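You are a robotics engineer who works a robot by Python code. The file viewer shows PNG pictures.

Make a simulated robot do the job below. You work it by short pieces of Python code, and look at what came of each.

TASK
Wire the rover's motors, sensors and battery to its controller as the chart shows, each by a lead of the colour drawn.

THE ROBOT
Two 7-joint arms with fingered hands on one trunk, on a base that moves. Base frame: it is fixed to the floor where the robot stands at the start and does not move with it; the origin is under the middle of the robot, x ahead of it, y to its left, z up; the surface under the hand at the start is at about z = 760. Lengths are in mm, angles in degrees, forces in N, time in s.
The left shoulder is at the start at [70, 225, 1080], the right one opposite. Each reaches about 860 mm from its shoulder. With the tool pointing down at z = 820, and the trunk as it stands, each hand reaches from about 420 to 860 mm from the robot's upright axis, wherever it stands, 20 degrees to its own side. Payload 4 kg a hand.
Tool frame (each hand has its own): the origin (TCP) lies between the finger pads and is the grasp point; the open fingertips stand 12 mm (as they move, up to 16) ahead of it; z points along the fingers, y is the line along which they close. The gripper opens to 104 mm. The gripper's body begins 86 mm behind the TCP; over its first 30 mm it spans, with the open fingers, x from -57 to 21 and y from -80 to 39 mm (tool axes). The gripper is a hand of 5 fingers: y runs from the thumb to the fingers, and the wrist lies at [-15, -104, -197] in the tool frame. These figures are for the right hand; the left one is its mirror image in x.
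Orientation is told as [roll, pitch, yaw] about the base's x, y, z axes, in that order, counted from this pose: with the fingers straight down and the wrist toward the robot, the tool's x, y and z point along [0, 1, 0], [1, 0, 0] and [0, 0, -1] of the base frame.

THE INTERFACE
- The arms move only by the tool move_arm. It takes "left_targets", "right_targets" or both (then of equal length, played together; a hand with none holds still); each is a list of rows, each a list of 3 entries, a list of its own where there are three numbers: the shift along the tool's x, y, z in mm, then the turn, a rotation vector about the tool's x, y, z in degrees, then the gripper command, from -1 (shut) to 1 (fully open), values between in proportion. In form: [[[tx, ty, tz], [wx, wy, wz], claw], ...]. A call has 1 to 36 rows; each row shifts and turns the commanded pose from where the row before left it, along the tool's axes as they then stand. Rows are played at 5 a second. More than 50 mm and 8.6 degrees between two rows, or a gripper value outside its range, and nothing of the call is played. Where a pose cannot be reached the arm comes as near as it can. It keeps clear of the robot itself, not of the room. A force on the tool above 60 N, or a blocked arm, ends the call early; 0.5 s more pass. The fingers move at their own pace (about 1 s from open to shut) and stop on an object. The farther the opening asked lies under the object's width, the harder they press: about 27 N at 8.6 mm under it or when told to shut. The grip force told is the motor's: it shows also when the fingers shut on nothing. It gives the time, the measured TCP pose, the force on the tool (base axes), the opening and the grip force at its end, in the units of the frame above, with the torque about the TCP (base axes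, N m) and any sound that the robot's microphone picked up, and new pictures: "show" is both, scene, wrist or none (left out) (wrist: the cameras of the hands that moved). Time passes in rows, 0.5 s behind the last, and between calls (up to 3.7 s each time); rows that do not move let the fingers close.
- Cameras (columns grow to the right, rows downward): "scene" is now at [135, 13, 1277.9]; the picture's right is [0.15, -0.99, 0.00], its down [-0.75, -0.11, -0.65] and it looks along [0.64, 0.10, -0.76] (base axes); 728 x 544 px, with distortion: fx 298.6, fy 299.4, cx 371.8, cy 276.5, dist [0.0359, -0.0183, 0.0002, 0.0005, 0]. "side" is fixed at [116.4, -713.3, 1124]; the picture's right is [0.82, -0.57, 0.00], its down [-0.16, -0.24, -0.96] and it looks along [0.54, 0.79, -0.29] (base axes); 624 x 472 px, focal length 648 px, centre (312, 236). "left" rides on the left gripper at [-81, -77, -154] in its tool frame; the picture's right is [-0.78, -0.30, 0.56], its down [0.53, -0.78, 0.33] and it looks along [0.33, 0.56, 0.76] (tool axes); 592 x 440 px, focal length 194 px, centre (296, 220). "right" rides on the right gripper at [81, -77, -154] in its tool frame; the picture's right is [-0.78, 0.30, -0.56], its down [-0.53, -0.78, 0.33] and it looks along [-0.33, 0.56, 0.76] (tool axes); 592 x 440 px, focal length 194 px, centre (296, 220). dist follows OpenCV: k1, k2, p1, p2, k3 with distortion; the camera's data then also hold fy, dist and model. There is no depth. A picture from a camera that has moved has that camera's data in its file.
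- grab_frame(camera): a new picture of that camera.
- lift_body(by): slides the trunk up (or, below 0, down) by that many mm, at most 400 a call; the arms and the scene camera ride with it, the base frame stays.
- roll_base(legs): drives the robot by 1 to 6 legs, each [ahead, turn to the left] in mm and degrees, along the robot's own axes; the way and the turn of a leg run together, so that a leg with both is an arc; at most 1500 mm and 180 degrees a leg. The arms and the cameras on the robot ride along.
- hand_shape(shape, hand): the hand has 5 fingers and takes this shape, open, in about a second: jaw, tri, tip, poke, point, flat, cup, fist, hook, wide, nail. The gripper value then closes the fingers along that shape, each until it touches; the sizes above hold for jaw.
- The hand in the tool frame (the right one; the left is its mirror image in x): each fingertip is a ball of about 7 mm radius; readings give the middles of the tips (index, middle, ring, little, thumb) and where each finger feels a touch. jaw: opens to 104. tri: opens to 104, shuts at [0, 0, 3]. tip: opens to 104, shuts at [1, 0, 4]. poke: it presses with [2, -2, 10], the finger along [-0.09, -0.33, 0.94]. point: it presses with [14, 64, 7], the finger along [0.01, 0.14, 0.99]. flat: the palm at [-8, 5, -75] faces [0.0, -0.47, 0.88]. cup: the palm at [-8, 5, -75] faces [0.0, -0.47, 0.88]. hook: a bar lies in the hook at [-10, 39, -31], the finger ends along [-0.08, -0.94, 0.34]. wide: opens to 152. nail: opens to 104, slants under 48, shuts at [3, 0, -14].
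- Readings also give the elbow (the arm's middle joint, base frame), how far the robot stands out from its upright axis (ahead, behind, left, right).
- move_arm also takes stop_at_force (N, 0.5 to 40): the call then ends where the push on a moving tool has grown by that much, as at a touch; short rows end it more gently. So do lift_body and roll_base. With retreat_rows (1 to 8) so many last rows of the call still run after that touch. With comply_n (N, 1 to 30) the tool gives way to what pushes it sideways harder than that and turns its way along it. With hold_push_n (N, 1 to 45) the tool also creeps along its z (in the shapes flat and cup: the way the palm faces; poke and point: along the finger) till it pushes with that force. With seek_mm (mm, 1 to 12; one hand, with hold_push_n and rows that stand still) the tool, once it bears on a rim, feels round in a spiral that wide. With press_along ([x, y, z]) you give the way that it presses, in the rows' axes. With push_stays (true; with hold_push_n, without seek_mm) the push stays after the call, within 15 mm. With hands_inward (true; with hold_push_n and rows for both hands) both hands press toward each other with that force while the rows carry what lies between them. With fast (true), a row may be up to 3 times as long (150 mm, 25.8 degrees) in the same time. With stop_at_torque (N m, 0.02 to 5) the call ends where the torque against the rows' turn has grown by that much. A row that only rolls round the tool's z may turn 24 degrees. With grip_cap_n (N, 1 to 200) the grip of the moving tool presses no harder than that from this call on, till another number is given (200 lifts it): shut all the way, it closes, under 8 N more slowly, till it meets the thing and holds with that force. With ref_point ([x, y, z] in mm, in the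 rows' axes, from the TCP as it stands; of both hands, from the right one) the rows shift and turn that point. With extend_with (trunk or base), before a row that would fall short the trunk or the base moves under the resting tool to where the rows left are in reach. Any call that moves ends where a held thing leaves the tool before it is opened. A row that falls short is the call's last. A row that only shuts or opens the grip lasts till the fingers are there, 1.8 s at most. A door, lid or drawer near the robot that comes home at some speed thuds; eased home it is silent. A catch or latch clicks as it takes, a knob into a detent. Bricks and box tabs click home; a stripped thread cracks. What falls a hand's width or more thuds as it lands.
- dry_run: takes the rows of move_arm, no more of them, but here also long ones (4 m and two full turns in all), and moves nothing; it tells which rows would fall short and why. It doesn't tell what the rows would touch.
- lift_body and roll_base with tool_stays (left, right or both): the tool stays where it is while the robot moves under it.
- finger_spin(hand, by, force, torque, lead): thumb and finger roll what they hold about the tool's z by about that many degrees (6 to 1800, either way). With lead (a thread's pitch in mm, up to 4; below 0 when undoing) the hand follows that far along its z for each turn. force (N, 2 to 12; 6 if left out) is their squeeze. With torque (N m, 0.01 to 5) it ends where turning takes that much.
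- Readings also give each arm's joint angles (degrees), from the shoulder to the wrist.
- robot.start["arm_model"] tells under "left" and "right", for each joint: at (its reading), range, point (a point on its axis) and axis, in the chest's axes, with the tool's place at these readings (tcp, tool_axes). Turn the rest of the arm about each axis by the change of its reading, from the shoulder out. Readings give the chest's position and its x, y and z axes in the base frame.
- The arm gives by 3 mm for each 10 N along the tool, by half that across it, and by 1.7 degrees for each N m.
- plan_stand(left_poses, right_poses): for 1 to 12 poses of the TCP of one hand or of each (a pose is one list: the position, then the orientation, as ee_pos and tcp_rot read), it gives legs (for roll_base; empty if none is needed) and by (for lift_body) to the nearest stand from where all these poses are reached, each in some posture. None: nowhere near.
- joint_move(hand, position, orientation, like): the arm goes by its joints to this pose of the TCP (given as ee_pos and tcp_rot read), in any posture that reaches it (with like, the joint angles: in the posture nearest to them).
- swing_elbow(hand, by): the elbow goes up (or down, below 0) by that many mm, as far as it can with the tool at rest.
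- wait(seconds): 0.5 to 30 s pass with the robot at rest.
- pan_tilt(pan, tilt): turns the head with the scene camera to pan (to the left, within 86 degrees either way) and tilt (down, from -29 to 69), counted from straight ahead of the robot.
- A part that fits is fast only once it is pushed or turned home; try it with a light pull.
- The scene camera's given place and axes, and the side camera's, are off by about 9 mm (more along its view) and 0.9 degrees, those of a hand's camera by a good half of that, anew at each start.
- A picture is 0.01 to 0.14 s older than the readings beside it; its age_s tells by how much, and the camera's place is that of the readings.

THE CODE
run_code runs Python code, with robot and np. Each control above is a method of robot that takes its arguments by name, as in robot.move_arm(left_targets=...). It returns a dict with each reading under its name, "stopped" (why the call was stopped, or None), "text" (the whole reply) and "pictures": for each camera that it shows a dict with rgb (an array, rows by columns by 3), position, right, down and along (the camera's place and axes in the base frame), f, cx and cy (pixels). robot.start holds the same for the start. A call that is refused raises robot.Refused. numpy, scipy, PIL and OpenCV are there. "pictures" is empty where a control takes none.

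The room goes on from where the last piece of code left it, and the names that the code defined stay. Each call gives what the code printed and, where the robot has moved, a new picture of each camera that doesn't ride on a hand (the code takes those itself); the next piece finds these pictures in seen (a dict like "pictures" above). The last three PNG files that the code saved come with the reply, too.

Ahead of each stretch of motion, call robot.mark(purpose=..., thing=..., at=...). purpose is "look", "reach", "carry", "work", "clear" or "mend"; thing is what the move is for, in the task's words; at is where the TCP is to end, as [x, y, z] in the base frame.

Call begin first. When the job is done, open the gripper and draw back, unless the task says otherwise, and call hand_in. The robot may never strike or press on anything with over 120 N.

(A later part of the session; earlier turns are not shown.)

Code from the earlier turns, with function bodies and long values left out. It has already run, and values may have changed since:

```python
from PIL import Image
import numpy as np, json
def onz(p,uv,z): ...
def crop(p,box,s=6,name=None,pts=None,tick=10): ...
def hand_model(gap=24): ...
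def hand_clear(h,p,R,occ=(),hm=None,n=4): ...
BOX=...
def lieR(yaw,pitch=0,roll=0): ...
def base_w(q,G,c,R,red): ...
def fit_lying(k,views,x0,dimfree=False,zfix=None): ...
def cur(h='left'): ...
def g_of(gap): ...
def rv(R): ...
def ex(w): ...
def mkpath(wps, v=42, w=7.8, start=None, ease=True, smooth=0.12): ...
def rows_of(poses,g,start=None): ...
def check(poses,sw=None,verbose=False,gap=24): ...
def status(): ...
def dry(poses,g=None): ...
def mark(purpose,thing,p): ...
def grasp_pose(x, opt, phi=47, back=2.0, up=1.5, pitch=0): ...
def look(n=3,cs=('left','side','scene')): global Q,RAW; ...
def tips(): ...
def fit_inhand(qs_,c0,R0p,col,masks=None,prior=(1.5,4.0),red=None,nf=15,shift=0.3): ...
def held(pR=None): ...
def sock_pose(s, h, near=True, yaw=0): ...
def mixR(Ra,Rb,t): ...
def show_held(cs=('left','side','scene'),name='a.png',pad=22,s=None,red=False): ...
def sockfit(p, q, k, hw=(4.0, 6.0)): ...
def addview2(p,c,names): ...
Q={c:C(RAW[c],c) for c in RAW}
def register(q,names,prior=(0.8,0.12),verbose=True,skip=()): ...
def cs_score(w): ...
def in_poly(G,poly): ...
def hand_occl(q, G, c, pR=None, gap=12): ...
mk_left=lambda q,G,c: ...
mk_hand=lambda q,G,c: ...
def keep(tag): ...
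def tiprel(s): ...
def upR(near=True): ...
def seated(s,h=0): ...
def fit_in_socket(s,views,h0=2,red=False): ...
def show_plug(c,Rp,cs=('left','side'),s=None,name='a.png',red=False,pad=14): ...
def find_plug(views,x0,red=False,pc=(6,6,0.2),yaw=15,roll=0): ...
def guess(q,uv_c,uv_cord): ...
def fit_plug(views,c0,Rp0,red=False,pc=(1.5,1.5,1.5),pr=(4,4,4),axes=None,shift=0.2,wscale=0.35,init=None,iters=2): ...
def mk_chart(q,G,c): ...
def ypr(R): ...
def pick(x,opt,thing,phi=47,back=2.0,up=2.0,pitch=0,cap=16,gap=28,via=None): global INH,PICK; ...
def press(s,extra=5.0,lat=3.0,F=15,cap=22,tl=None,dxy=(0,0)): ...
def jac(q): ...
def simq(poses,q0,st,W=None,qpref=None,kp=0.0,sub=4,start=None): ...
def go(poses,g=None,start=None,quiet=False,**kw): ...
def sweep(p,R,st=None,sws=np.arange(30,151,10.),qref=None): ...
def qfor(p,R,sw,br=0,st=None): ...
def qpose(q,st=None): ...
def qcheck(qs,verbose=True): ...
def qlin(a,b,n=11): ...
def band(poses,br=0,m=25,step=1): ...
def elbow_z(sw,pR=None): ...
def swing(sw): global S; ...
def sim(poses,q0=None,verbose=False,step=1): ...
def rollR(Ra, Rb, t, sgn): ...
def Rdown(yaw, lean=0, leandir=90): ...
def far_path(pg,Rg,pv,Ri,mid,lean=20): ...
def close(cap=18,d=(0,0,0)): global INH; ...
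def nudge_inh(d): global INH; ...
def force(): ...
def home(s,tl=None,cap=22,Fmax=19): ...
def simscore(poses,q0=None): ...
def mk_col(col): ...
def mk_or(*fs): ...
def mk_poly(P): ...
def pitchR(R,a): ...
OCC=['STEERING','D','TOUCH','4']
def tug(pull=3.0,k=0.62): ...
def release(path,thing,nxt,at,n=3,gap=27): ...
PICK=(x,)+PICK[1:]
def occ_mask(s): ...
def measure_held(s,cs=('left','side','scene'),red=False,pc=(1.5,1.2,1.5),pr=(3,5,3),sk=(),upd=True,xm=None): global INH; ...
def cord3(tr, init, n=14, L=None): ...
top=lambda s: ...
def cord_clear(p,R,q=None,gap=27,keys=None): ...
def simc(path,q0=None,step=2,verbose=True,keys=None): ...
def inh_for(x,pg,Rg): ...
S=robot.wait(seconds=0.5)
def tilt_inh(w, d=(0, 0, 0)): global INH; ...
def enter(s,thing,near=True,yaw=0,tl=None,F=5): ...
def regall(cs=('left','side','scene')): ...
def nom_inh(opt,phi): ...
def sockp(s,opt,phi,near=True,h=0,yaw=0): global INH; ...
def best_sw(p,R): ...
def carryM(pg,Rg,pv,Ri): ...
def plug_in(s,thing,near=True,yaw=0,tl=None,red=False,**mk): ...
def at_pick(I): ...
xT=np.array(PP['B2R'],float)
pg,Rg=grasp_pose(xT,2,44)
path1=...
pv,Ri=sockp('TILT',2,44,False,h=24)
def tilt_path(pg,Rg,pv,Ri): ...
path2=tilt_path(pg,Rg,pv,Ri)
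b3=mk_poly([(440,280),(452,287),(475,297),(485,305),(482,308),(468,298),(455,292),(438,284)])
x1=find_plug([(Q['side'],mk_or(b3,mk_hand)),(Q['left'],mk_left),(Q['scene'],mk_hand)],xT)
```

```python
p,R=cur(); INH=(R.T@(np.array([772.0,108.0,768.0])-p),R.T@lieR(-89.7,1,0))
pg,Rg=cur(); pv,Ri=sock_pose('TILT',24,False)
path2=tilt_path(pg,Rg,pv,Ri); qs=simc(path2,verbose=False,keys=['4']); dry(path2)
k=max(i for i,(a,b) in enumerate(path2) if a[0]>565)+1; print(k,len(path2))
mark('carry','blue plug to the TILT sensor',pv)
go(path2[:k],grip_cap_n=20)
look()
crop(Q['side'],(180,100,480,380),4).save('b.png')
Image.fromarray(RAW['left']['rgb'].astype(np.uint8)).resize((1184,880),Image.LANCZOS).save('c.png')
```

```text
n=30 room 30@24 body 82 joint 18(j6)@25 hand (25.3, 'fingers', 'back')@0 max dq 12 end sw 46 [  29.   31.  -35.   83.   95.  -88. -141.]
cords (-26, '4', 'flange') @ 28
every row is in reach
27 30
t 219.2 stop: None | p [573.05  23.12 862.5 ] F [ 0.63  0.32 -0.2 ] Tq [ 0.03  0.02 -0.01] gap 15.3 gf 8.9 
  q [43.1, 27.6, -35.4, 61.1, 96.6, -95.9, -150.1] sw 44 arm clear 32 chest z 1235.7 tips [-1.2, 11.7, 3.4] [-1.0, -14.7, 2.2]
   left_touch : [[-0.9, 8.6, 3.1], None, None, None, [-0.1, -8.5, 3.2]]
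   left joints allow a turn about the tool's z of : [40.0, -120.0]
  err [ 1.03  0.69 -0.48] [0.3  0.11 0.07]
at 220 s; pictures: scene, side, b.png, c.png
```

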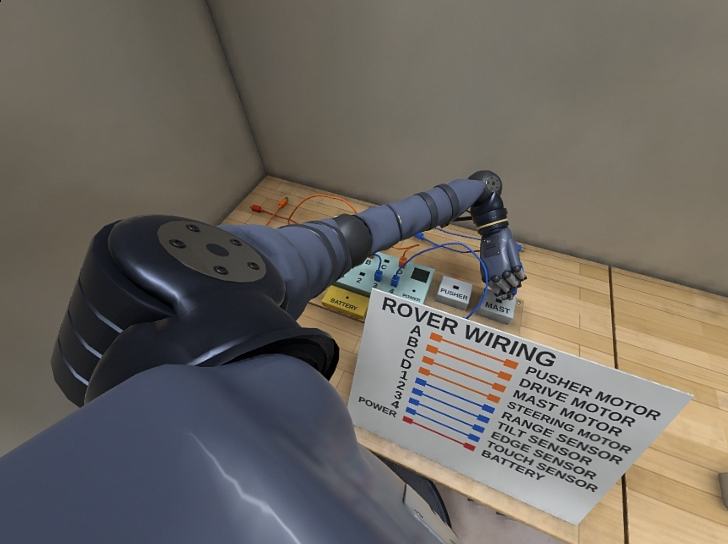

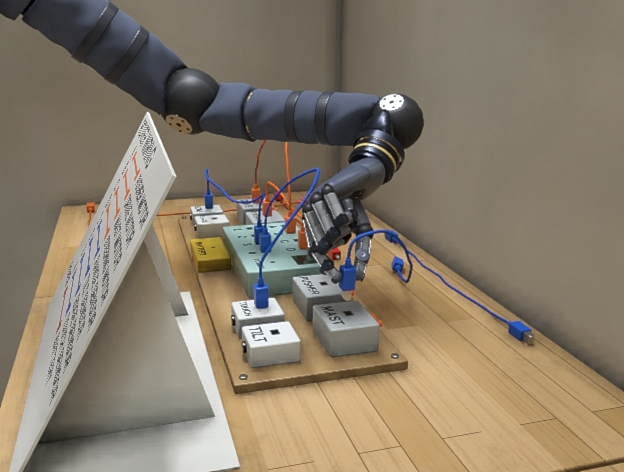

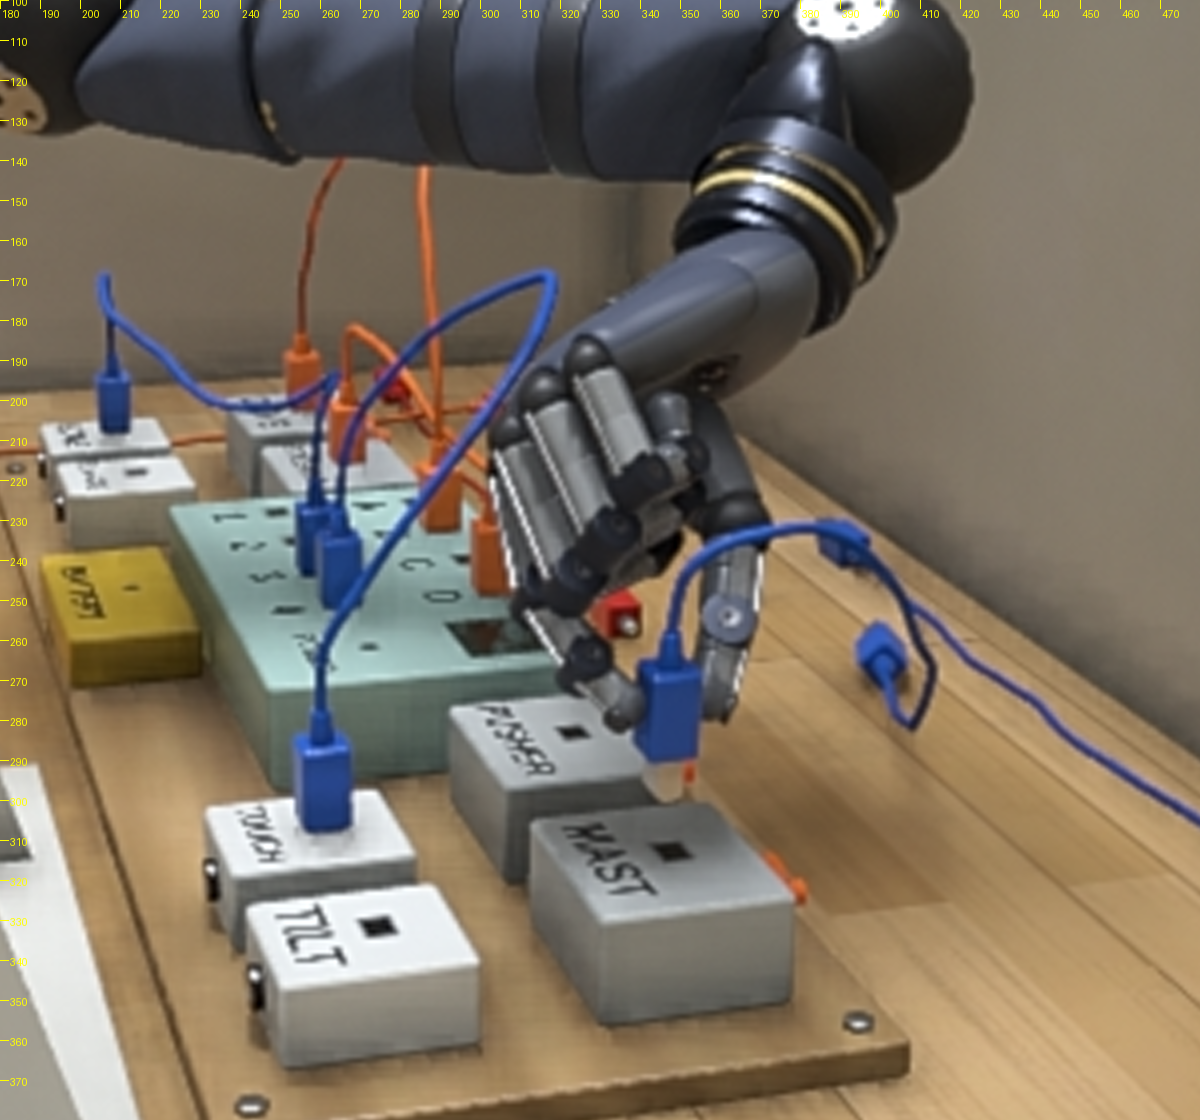

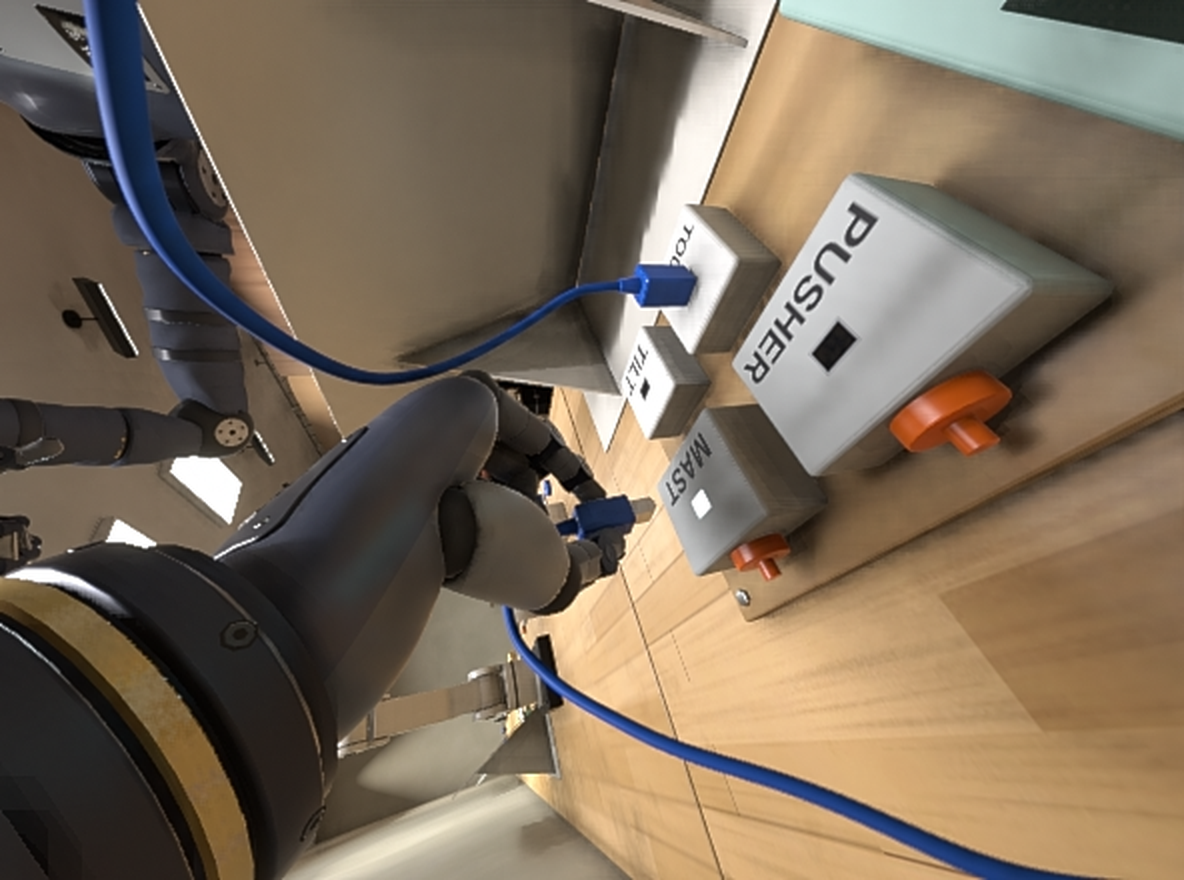

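```python
go(mkpath([(pv+[28,0,12],Ri),(pv,Ri)],v=24))
look(n=5); measure_held('TILT',cs=('left','side'))
crop(Q['side'],(150,100,450,380),4).save('b.png')
Image.fromarray(RAW['left']['rgb'].astype(np.uint8)).resize((1184,880),Image.LANCZOS).save('c.png')
```

```text
t 222.0 stop: None | p [483.43  23.09 841.8 ] F [ 0.06 -0.19  0.2 ] Tq [-0.03  0.03 -0.01] gap 15.3 gf 9.1 
  q [29.5, 32.0, -35.6, 83.3, 95.9, -86.9, -141.1] sw 47 arm clear 48 chest z 1237.1 tips [-1.2, 11.7, 3.4] [-1.0, -14.7, 2.2]
   left_touch : [[-2.0, 7.6, 2.5], None, None, None, [-1.5, -8.1, 1.7]]
   left joints allow a turn about the tool's z of : [180.0, -120.0]
  err [-0.82  0.67 -0.07] [-0.    0.01  0.18]
reg [-1.23  0.54  0.47] [ 0.02 -0.05  0.01] {'PUSHER': (0.1, -0.1), 'MAST': (-0.1, 0.0)}
shift [-1.55 -0.46 -0.45] turn [0.15 0.96 5.74] tip-sock [-2.79  0.26 11.98] in hand [-0.1   0.78  5.96]
at 222 s; pictures: scene, side, a.png, b.png, c.png
```

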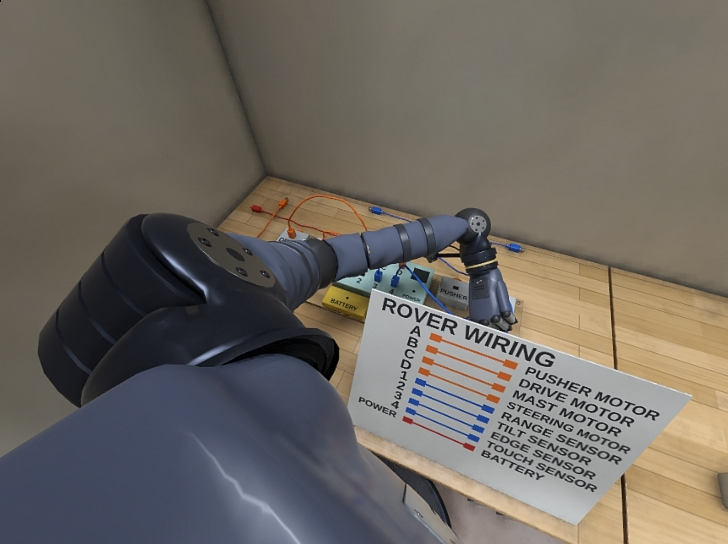

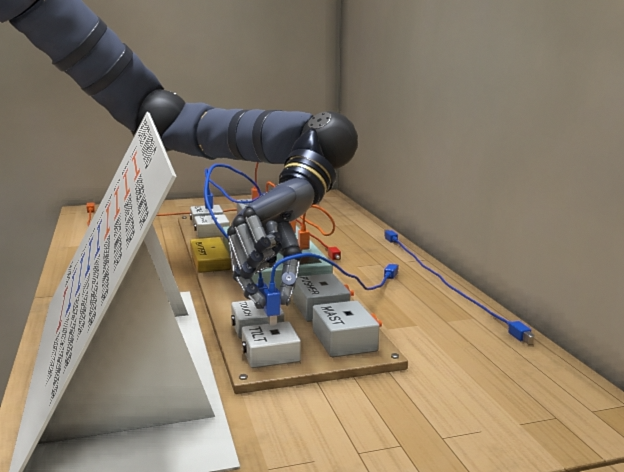

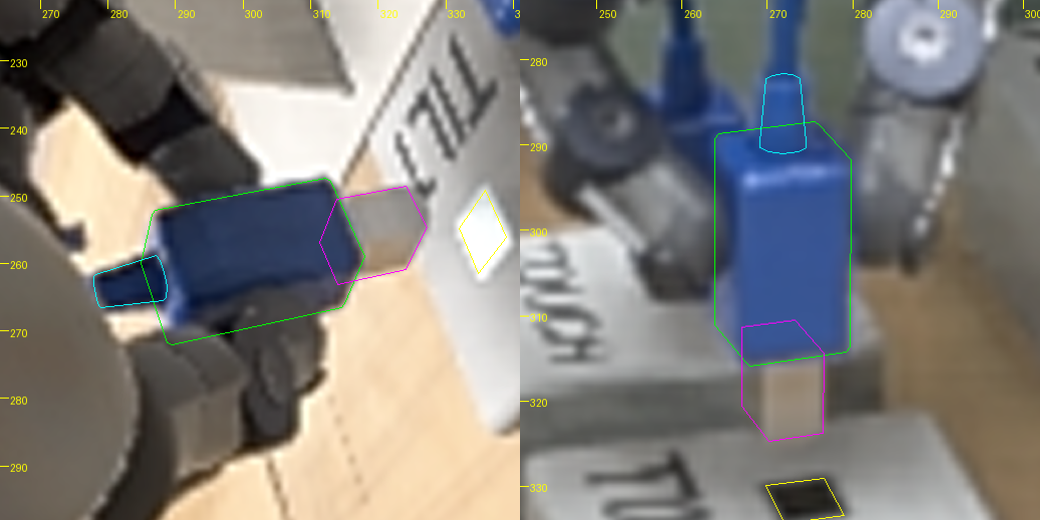

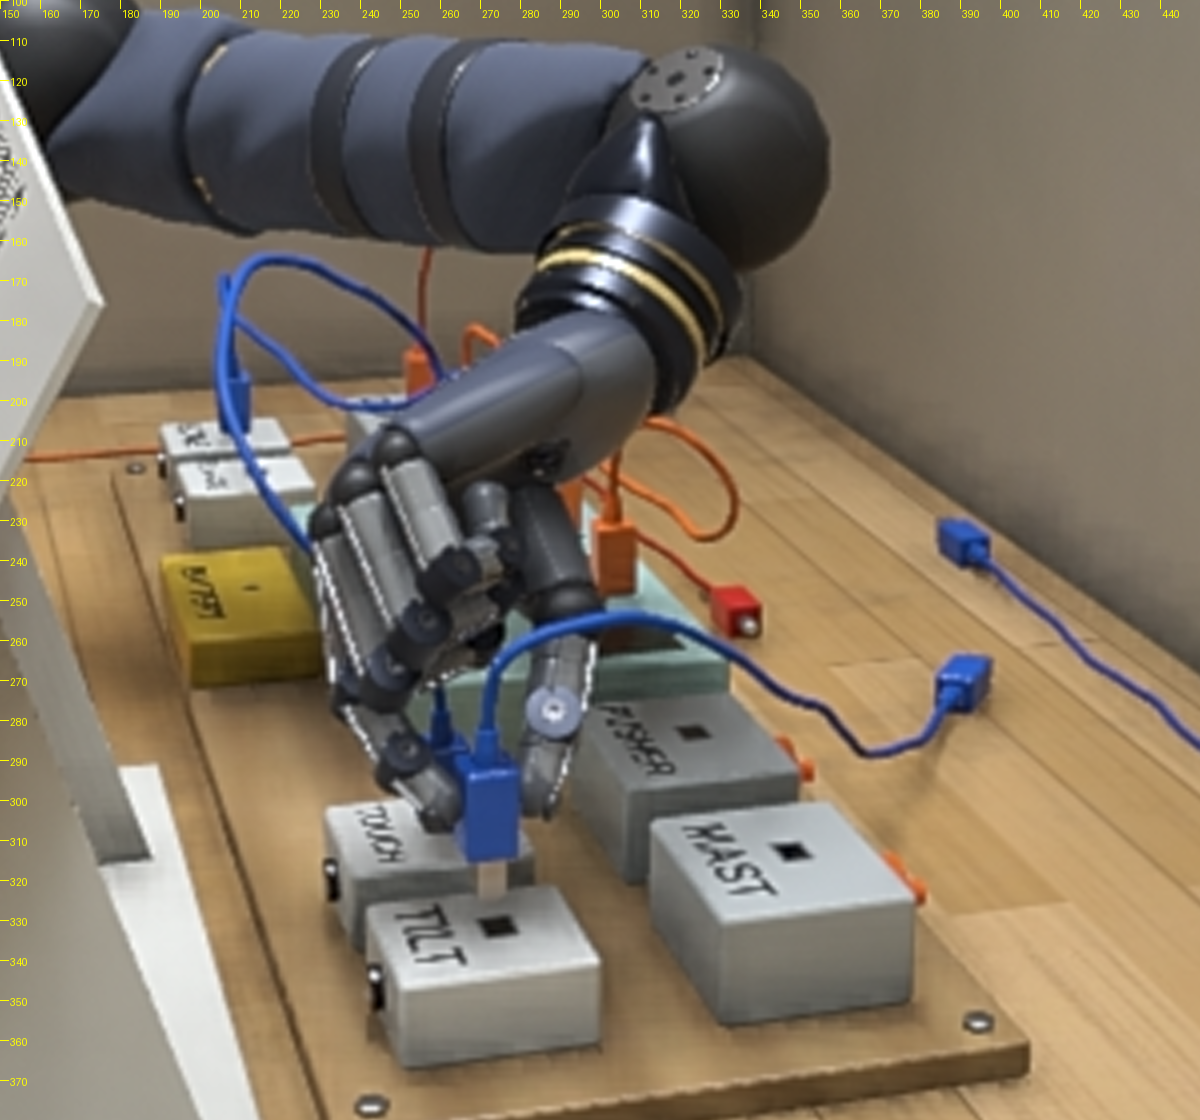

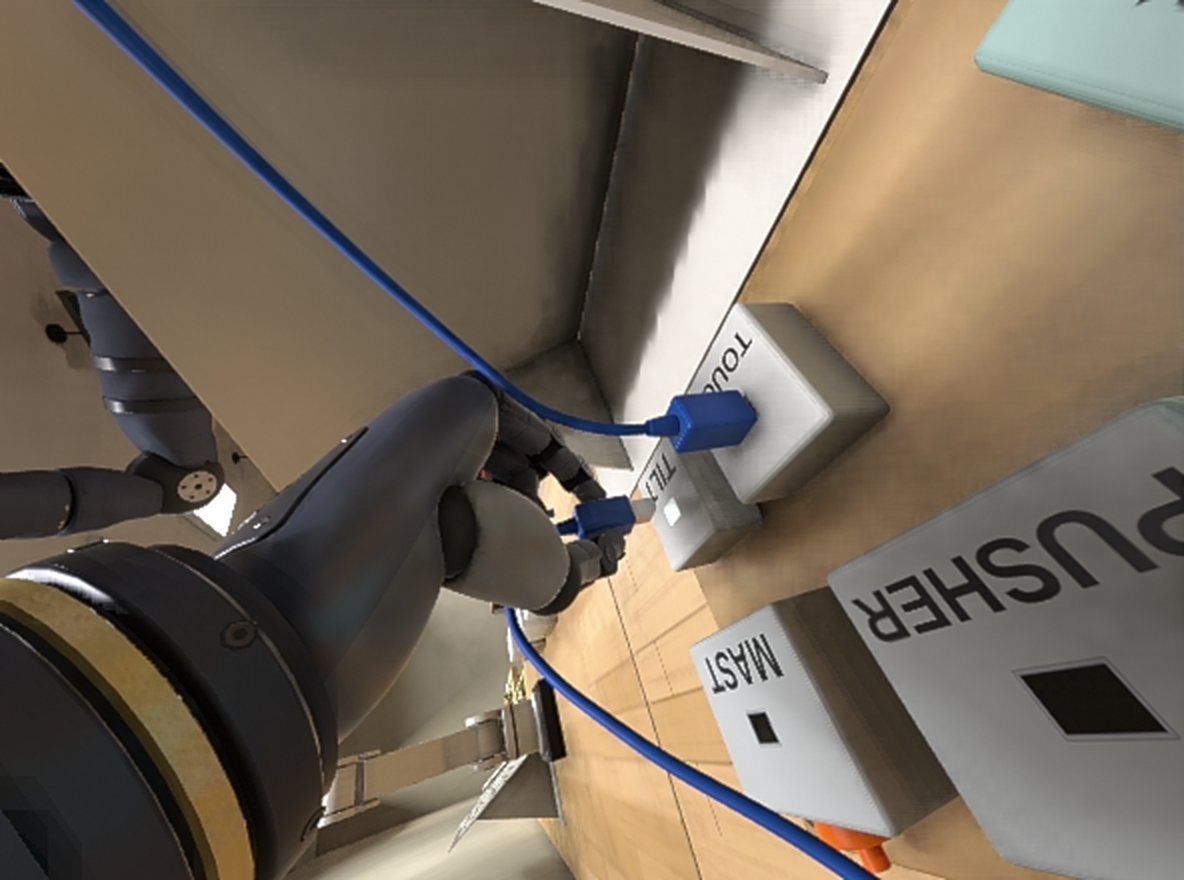

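```python
tilt_inh((0,-0.5,-4.8),(0.0,0,0)); print(tiprel('TILT'),hand_clear('left',*sock_pose('TILT',0,False),OCC))
plug_in('TILT','blue plug into the TILT sensor',near=False,cs=('left','side'))
```

```text
[-2.44  0.3  11.98] [(9.2, 'tips', 'TILT_m'), (17.2, 'fingers', 'TILT_m'), (26.0, 'fingers', 'plugTOUCH'), (29.4, 'palm', 'plugTOUCH')]
before [-0.96 -0.7   3.59] None
t 225.1 stop: stopped in row 7 (left hand): the force on the tool changed by as much as was asked; the commanded pose now lies on the row's line, as far along as the tool got | p [487.41  23.16 824.1 ] F [-1.14  0.57  0.8 ] Tq [0.02 0.01 0.02] gap 12.9 gf 19.7 
  q [29.7, 30.7, -36.2, 79.2, 95.1, -87.1, -145.5] sw 47 arm clear 46 chest z 1237.0 tips [-0.7, 12.5, 3.8] [-0.4, -11.4, 2.2]
   left_touch : [[-1.1, 8.9, 3.0], None, None, None, [0.1, -7.1, 1.4]]
   left joints allow a turn about the tool's z of : [180.0, -120.0]
   stopped in row 7 (left hand) : the force on the tool changed by as much as was asked; the commanded pose now lies on the row's line, as far along as the tool got
  err [1.98 0.36 3.78] [0.  0.1 0. ]
tip [ 1.73  0.22 -5.71]
  tip [ 0.6  -1.98 -8.48] F [-1.23  0.22  8.3 ] grip 22.0 None None
  tip [  1.01  -0.05 -13.18] F [ 1.01 -1.77 12.  ] grip 22.0 snap None
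heard snap
tug: rose 3.2 F [ 0.82 -2.15 -3.14]
held True
reg [-1.91  0.42  1.2 ] [-0.02 -0.07  0.02] {'PUSHER': (0.0, -0.2), 'MAST': (-0.1, 0.1)}
shift [ 0.25 -0.58 -0.6 ] turn [ 5.76 -1.87  3.64] tip-sock [  0.85   2.19 -10.47] in hand [-0.1   0.4   6.78]
at 229 s; pictures: scene, side, a.png
```

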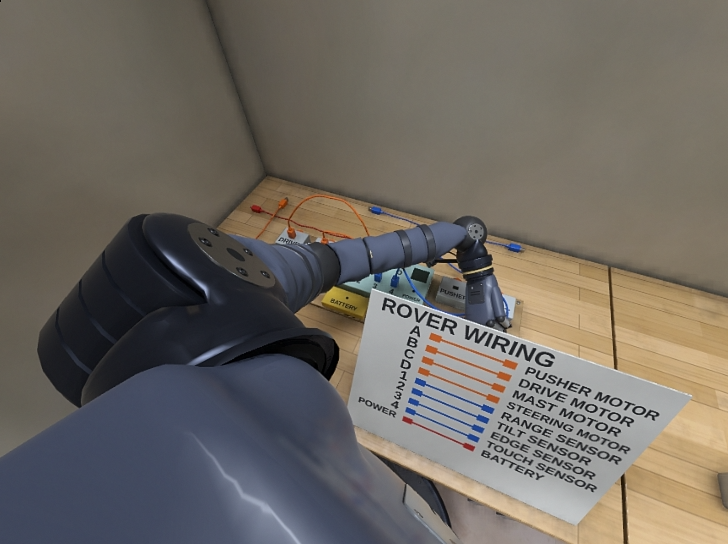

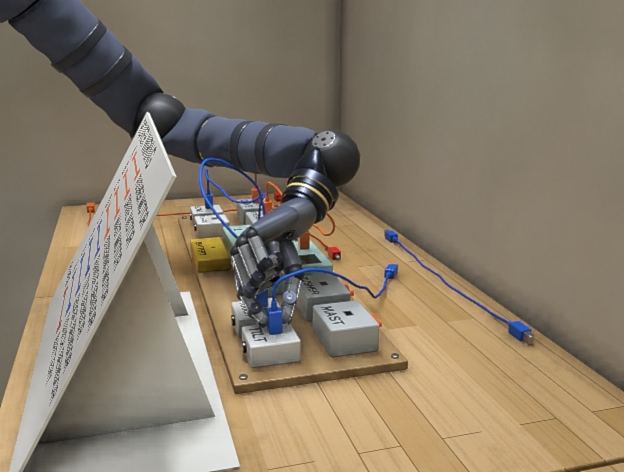

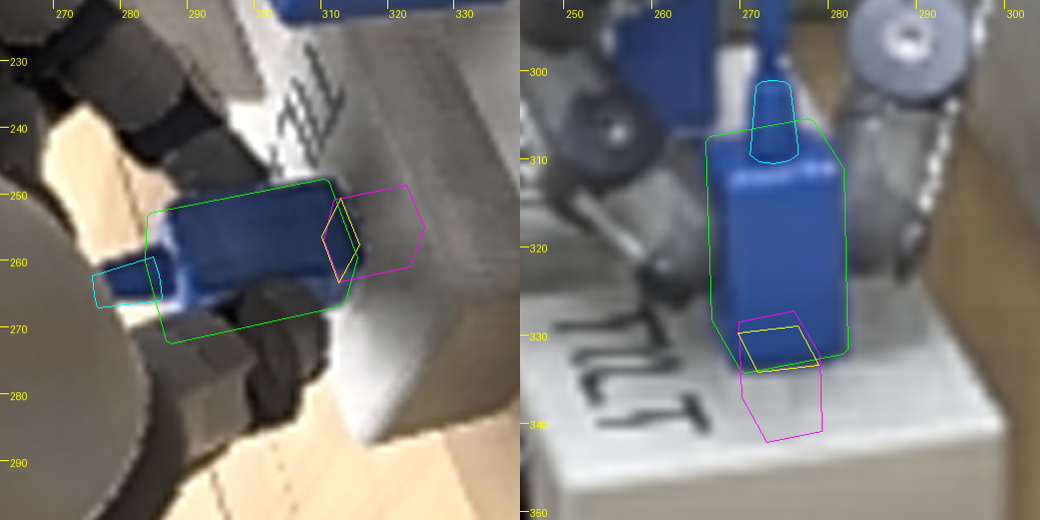

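```python
look(n=6); regall(); keep('atTILT')
crop(Q['side'],(260,210,440,330),8).save('b.png'); crop(Q['scene'],(350,190,530,310),8).save('c.png')
X=onz(Q['side'],(391,271.5),768); print(X)
for y0 in (40,60):
    c,Rp=fit_plug([(Q['side'],None)],X,lieR(y0),pc=(8,8,0.6),pr=(15,3,25)); print(c,ypr(Rp),fit_plug.cost)
show_plug(c,Rp,cs=('side','scene'))
print({k:(BOX[k][0]-BOX[k][1],BOX[k][0]+BOX[k][1]) for k in BOX})
```

```text
[724.18 244.35 768.  ]
[724.1  247.28 768.17] [51.07 -9.64 -1.61] 40.34352733446944
[724.18 247.56 768.15] [51.71 -8.77 -3.77] 33.23887259309798
{'table': (array([  195., -2000.,   700.]), array([900., 900., 760.])), 'board': (array([429.5, -32. , 750. ]), array([627.5, 640. , 771. ])), 'ctl': (array([487., 190., 750.]), array([608.5, 416.5, 811.8])), 'bat': (array([432.5, 308. , 750. ]), array([483. , 417. , 793.5])), 'DRIVE_m': (array([543.  , 542.98, 750.  ]), array([601.  , 613.98, 807.7 ])), 'STEERING_m': (array([543.  , 443.19, 750.  ]), array([601.  , 514.19, 807.7 ])), 'PUSHER_m': (array([543.  ,  93.96, 750.  ]), array([601.  , 164.96, 807.7 ])), 'MAST_m': (array([543.  ,  -5.87, 750.  ]), array([601.  ,  65.13, 807.7 ])), 'EDGE_m': (array([452.5 , 563.05, 750.  ]), array([508.5 , 614.05, 799.6 ])), 'RANGE_m': (array([452.5 , 488.04, 750.  ]), array([508.5 , 539.04, 799.6 ])), 'TOUCH_m': (array([452.5 ,  68.78, 750.  ]), array([508.5 , 119.78, 799.6 ])), 'TILT_m': (array([452.5 ,  -6.15, 750.  ]), array([508.5 ,  44.85, 799.6 ])), 'RR': (array([658.8, 329. , 760. ]), array([673.8, 375. , 774. ]))}
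at 229 s; pictures: b.png, c.png, a.png
```

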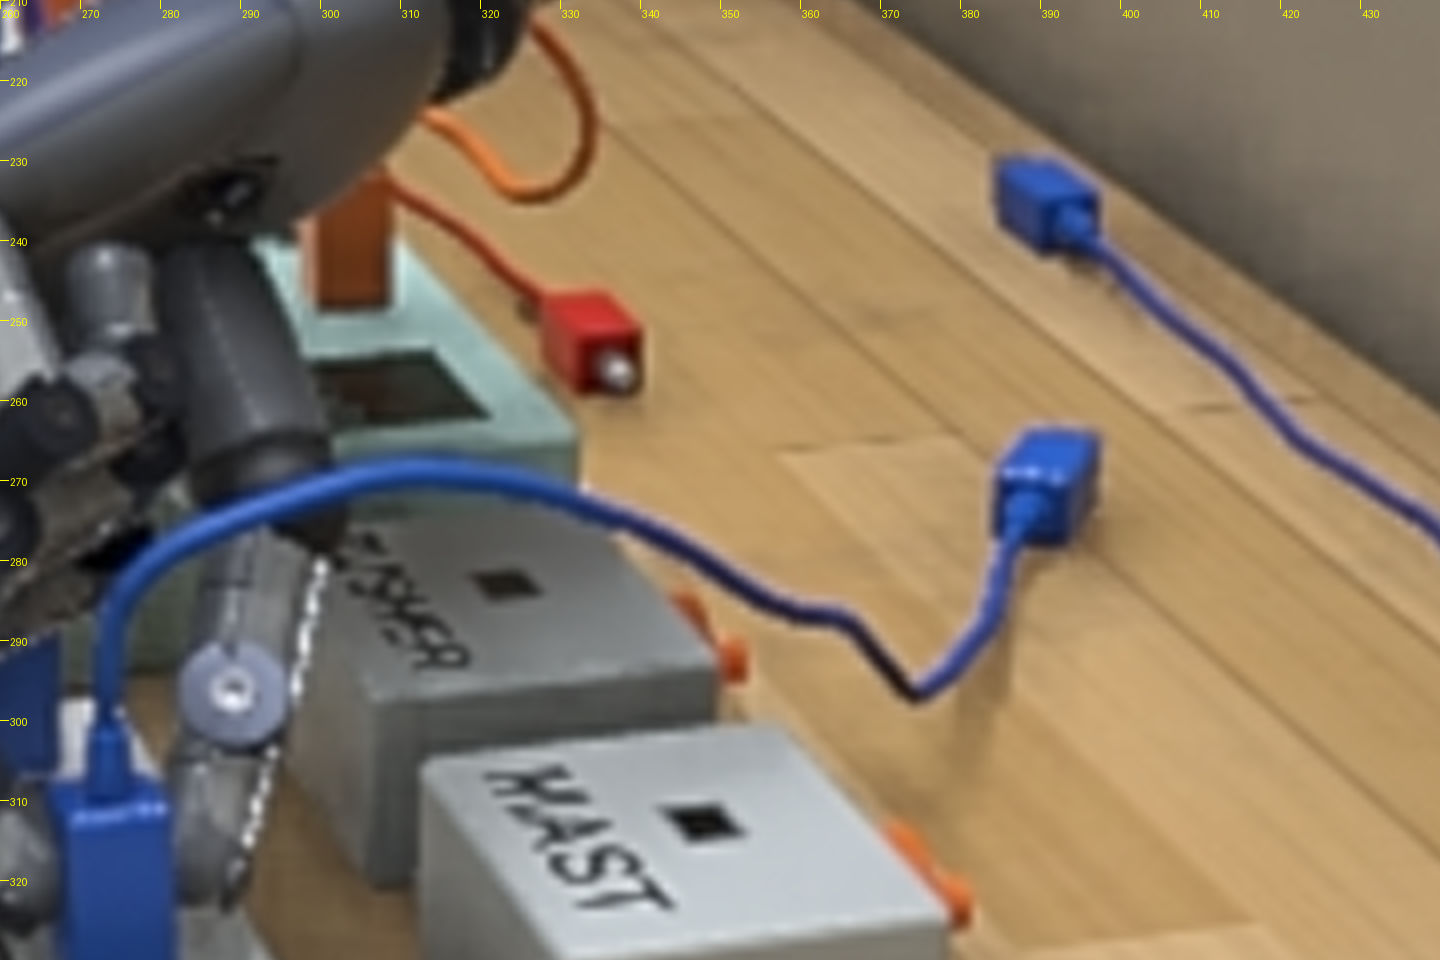

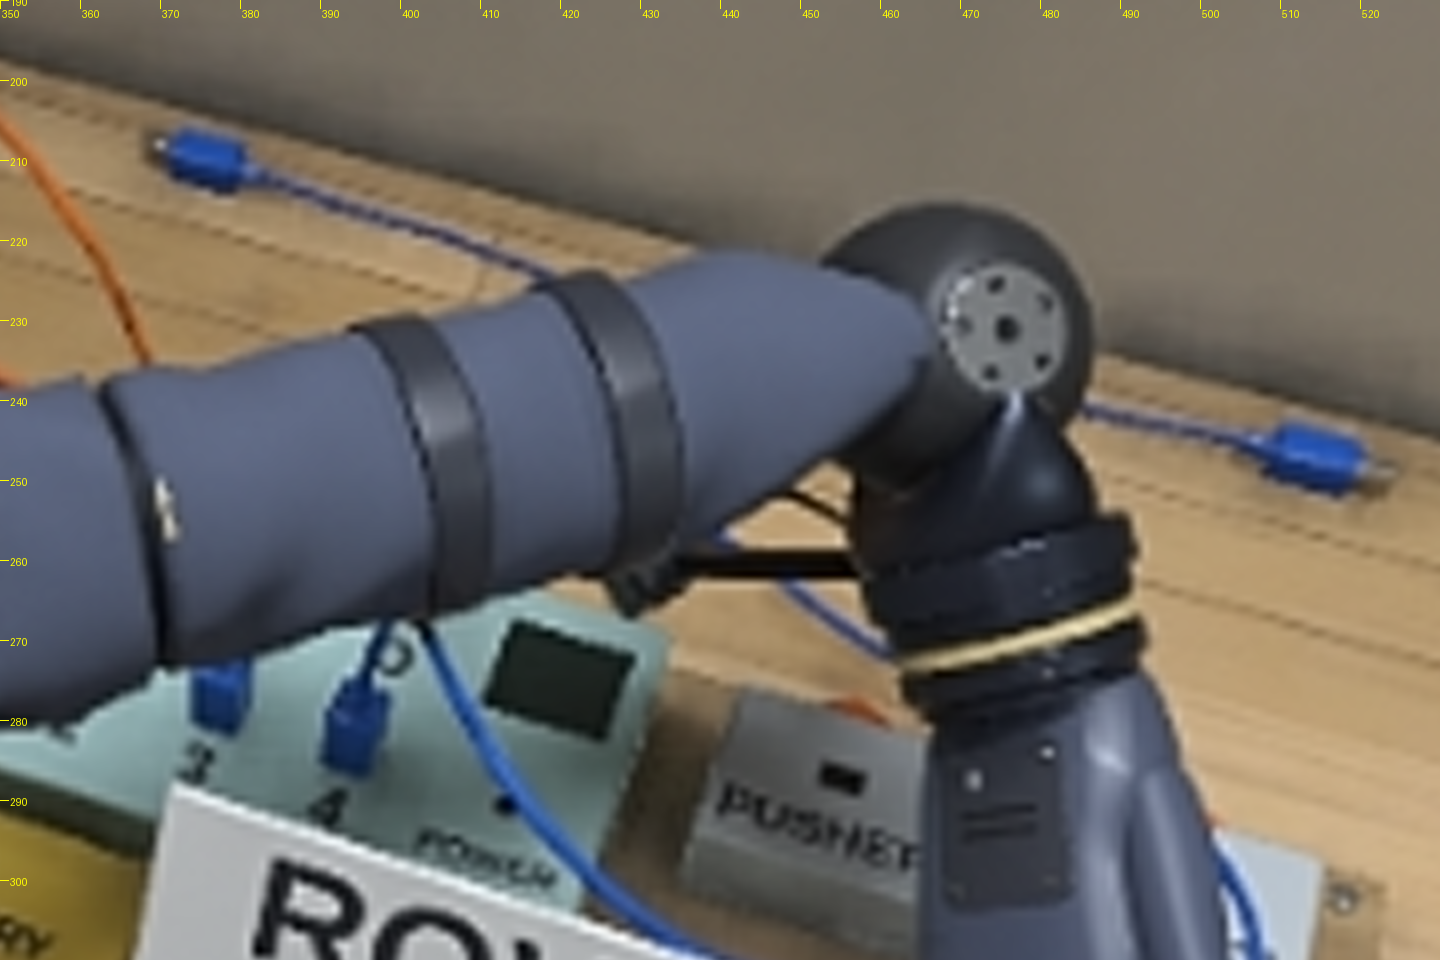

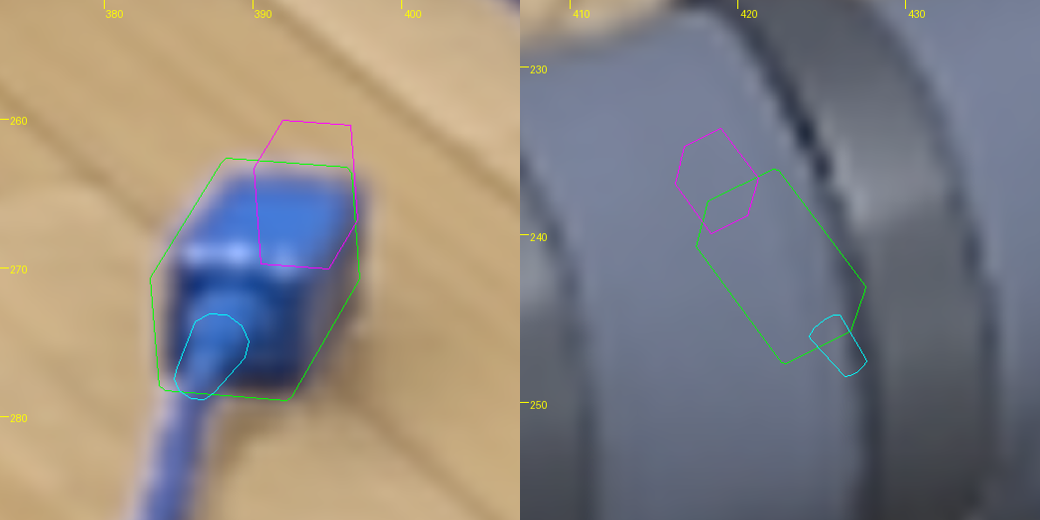

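```python
xL=np.array([724.3,245,767,55.])
for yaw in (55,62):
  for phi in (50,53,56,60):
    pg,Rg=grasp_pose(np.r_[xL[:3],yaw],1,phi,2,3); pb,Rb=sockp('2',1,phi)
    print(yaw,phi,'pick',hand_clear('left',pg,Rg,OCC,hand_model(27),3),best_sw(pg,Rg),'| 2:',hand_clear('left',pb,Rb,OCC,hand_model(22),2))
sweep(pg,Rg,sws=np.arange(40,131,15.))
for phi in (53,60): 
    pb,Rb=sockp('2',1,phi,False); print('far',hand_clear('left',pb,Rb,OCC,hand_model(22),2),best_sw(pb,Rb))
```

```text
55 50 pick [(8.7, 'cam', 'PUSHER_m'), (11.3, 'fingers', 'table'), (21.8, 'cam', 'ctl')] (30, 130) | 2: [(7.1, 'curled', 'ctl'), (9.1, 'tips', 'ctl')]
55 53 pick [(11.7, 'fingers', 'table'), (18.0, 'cam', 'PUSHER_m'), (25.4, 'cam', 'ctl')] (30, 130) | 2: [(3.7, 'curled', 'ctl'), (9.1, 'tips', 'ctl')]
55 56 pick [(12.1, 'fingers', 'table'), (27.2, 'cam', 'PUSHER_m'), (30.3, 'cam', 'ctl')] (30, 130) | 2: [(0.3, 'curled', 'ctl'), (9.1, 'tips', 'ctl')]
55 60 pick [(12.7, 'fingers', 'table'), (36.2, 'curled', 'table'), (38.0, 'cam', 'ctl')] (30, 130) | 2: [(-4.3, 'curled', 'ctl'), (9.1, 'tips', 'ctl')]
62 50 pick [(8.7, 'cam', 'PUSHER_m'), (11.3, 'fingers', 'table'), (34.1, 'curled', 'table')] (30, 130) | 2: [(7.1, 'curled', 'ctl'), (9.1, 'tips', 'ctl')]
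62 53 pick [(11.7, 'fingers', 'table'), (18.0, 'cam', 'PUSHER_m'), (34.8, 'curled', 'table')] (30, 130) | 2: [(3.7, 'curled', 'ctl'), (9.1, 'tips', 'ctl')]
62 56 pick [(12.1, 'fingers', 'table'), (27.2, 'cam', 'PUSHER_m'), (35.5, 'curled', 'table')] (30, 130) | 2: [(0.3, 'curled', 'ctl'), (9.1, 'tips', 'ctl')]
62 60 pick [(12.7, 'fingers', 'table'), (36.2, 'curled', 'table'), (38.6, 'cam', 'PUSHER_m')] (30, 130) | 2: [(-4.3, 'curled', 'ctl'), (9.1, 'tips', 'ctl')]
  sw 40 room 64 body 85 [ 18.  32. -22.  82.  -2. -60.  14.] [ 178.   60. -166.]
  sw 55 room 81 body 101 [ 24.  40. -37.  82.   3. -60.  26.] [-177.   60. -154.]
  sw 70 room 94 body 113 [ 33.  47. -55.  82.   8. -59.  38.] [-172.   59. -142.]
  sw 85 room 106 body 121 [ 46.  51. -76.  82.  13. -57.  49.] [-167.   57. -131.]
  sw 100 room 117 body 125 [ 61.  51. -99.  82.  17. -55.  61.] [-163.   55. -119.]
  sw 115 room 119 body 124 [  75.   48. -122.   82.   21.  -51.   73.] [-159.   51. -107.]
  sw 130 room 108 body 119 [  85.   41. -140.   82.   24.  -47.   85.] [-156.   47.  -95.]
far [(-7.8, 'curled', 'plug3'), (-6.7, 'curled', 'plug4')] (120, 130)
far [(-7.7, 'curled', 'plug3'), (-7.4, 'curled', 'plug4')] (130, 130)
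at 229 s; pictures: none, as the robot has not moved
```

```python
pg,Rg=grasp_pose(np.r_[xL[:3],57],1,51); p,R=cur()
def back_path(pg,Rg,l=(35,18,10),ld=(90,90,200),last=55):
    p,R=cur()
    return mkpath([(p-R[:,2]*18+[0,0,8],R),(p-R[:,2]*30+[8,0,55],R),((570,85,920),Rdown(-160,l[0],ld[0])),((655,145,920),Rdown(-105,l[1],ld[1])),((712,212,900),Rdown(-55,l[2],ld[2])),(pg+[0,-4,last+30],mixR(Rdown(-55,l[2],ld[2]),Rg,0.8)),(pg+[0,0,last],Rg)],v=38,w=7.6)
path1=back_path(pg,Rg); qs=simc(path1,step=2,keys=['4','D']); dry(path1)
```

```text
n=26 room 52@0 body 88 joint 20(j6)@4 hand (7.2, 'tips', 'plugTILT')@0 max dq 12 end sw 56 [ 24.  43. -37.  91.  -1. -67.  20.]
cords (-28, '4', 'flange') @ 0
  0 [486.  34. 837.] sw 48 [  29.   33.  -35.   83.   96.  -88. -144.] (7.2, 'tips', 'plugTILT') (-28, '4', 'flange')
  2 [499.  47. 902.] sw 47 [  32.   37.  -32.   89.  101.  -91. -134.] (60.8, 'tips', 'plugTILT') (-1, '4', 'fingers')
  4 [556.  77. 919.] sw 46 [  37.   38.  -29.   79.  105.  -95. -126.] (92.4, 'tips', 'plugTOUCH') (-2, '4', 'fingers')
  6 [591.  98. 920.] sw 45 [  38.   40.  -28.   73.  106.  -93. -117.] (98.0, 'tips', 'PUSHER_m') (-3, '4', 'fingers')
  8 [615. 114. 920.] sw 45 [  38.   42.  -26.   72.  106.  -88. -106.] (90.1, 'wrist', 'back') (15, '4', 'fingers')
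  10 [634. 128. 920.] sw 46 [ 37.  44. -25.  72. 105. -83. -94.] (87.5, 'wrist', 'back') (34, '4', 'fingers')
  12 [652. 143. 920.] sw 47 [ 36.  46. -25.  72. 103. -78. -81.] (86.7, 'wrist', 'back') (55, '4', 'fingers')
  14 [671. 161. 919.] sw 50 [ 33.  50. -24.  78.  97. -68. -67.] (103.9, 'wrist', 'back') (75, '4', 'fingers')
  16 [690. 181. 914.] sw 54 [ 30.  54. -25.  84.  87. -59. -50.] (94.6, 'palm', 'back') (75, 'D', 'tips')
  18 [705. 200. 907.] sw 58 [ 29.  56. -27.  89.  73. -54. -29.] (79.9, 'palm', 'back') (74, 'D', 'tips')
  20 [714. 216. 897.] sw 59 [ 28.  56. -29.  93.  53. -55.  -8.] (74.2, 'palm', 'back') (66, '4', 'cam')
  22 [720. 230. 878.] sw 59 [ 26.  52. -32.  96.  28. -60.   7.] (76.8, 'curled', 'back') (17, '4', 'cam')
  24 [722. 240. 842.] sw 57 [ 24.  45. -36.  93.   5. -66.  18.] (80.6, 'fingers', 'table') (-5, '4', 'cam')
  25 [722. 242. 826.] sw 56 [ 24.  43. -37.  91.  -1. -67.  20.] (64.9, 'fingers', 'table') (-7, '4', 'wrist')
every row is in reach
at 229 s; pictures: scene, side
```

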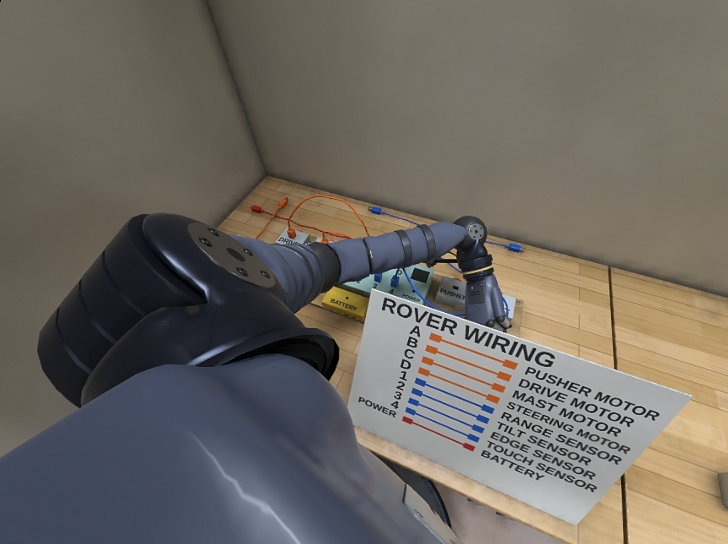

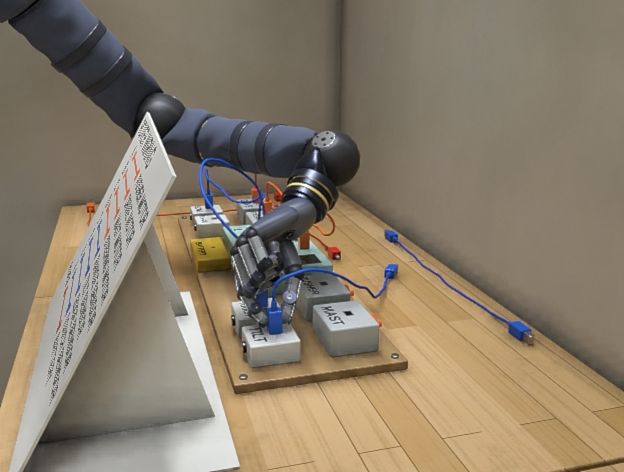

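```python
p,R=cur(); Rm=Rdown(-55,10,200)
path1=mkpath([(p-R[:,2]*18+[0,0,8],R),(p-R[:,2]*28+[12,0,38],R),((575,68,905),Rdown(-168,38)),((655,140,918),Rdown(-105,18)),((712,212,900),Rm),(pg+[0,-4,85],mixR(Rm,Rg,0.8)),(pg+[0,0,55],Rg)],v=38,w=7.6)
qs=simc(path1,verbose=False,keys=['D']); k=len(path1)-4; print(path1[k-1][0])
release(path1[:k],'blue plug in the TILT sensor','other plug of the blue lead (for socket 2)',pg,gap=27)
look(n=5); regall(('side','scene'))
x1=find_plug([(Q['side'],mk_hand),(Q['left'],mk_left),(Q['scene'],mk_hand)],xL); print(x1)
show_plug(x1[:3],lieR(x1[3]),cs=('left','side','scene'))
crop(Q['side'],(180,100,480,380),4).save('b.png')
Image.fromarray(RAW['left']['rgb'].astype(np.uint8)).resize((1184,880),Image.LANCZOS).save('c.png')
```

```text
n=26 room 52@0 body 88 joint 19(j6)@4 hand (7.2, 'tips', 'plugTILT')@0 max dq 12 end sw 56 [ 24.  42. -37.  91.  -1. -67.  20.]
cords (32, 'D', 'cam') @ 0
[717.44 223.16 889.46]
t 236.0 stop: None | p [717.98 223.2  889.1 ] F [-1.01 -0.76  0.6 ] Tq [-0.    0.01  0.  ] gap 29.1 gf 0.0 
  q [27.1, 54.3, -30.2, 95.5, 40.2, -57.3, 0.6] sw 59 arm clear 135 chest z 1237.4 tips [-0.1, 20.4, 3.4] [-0.3, -21.7, 3.4]
   left joints allow a turn about the tool's z of : [170.0, -210.0]
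  err [ 0.54  0.04 -0.36] [-0.11  0.09  0.26]
[725.72 246.92 767.53  53.75]
at 236 s; pictures: scene, side, a.png, b.png, c.png
```

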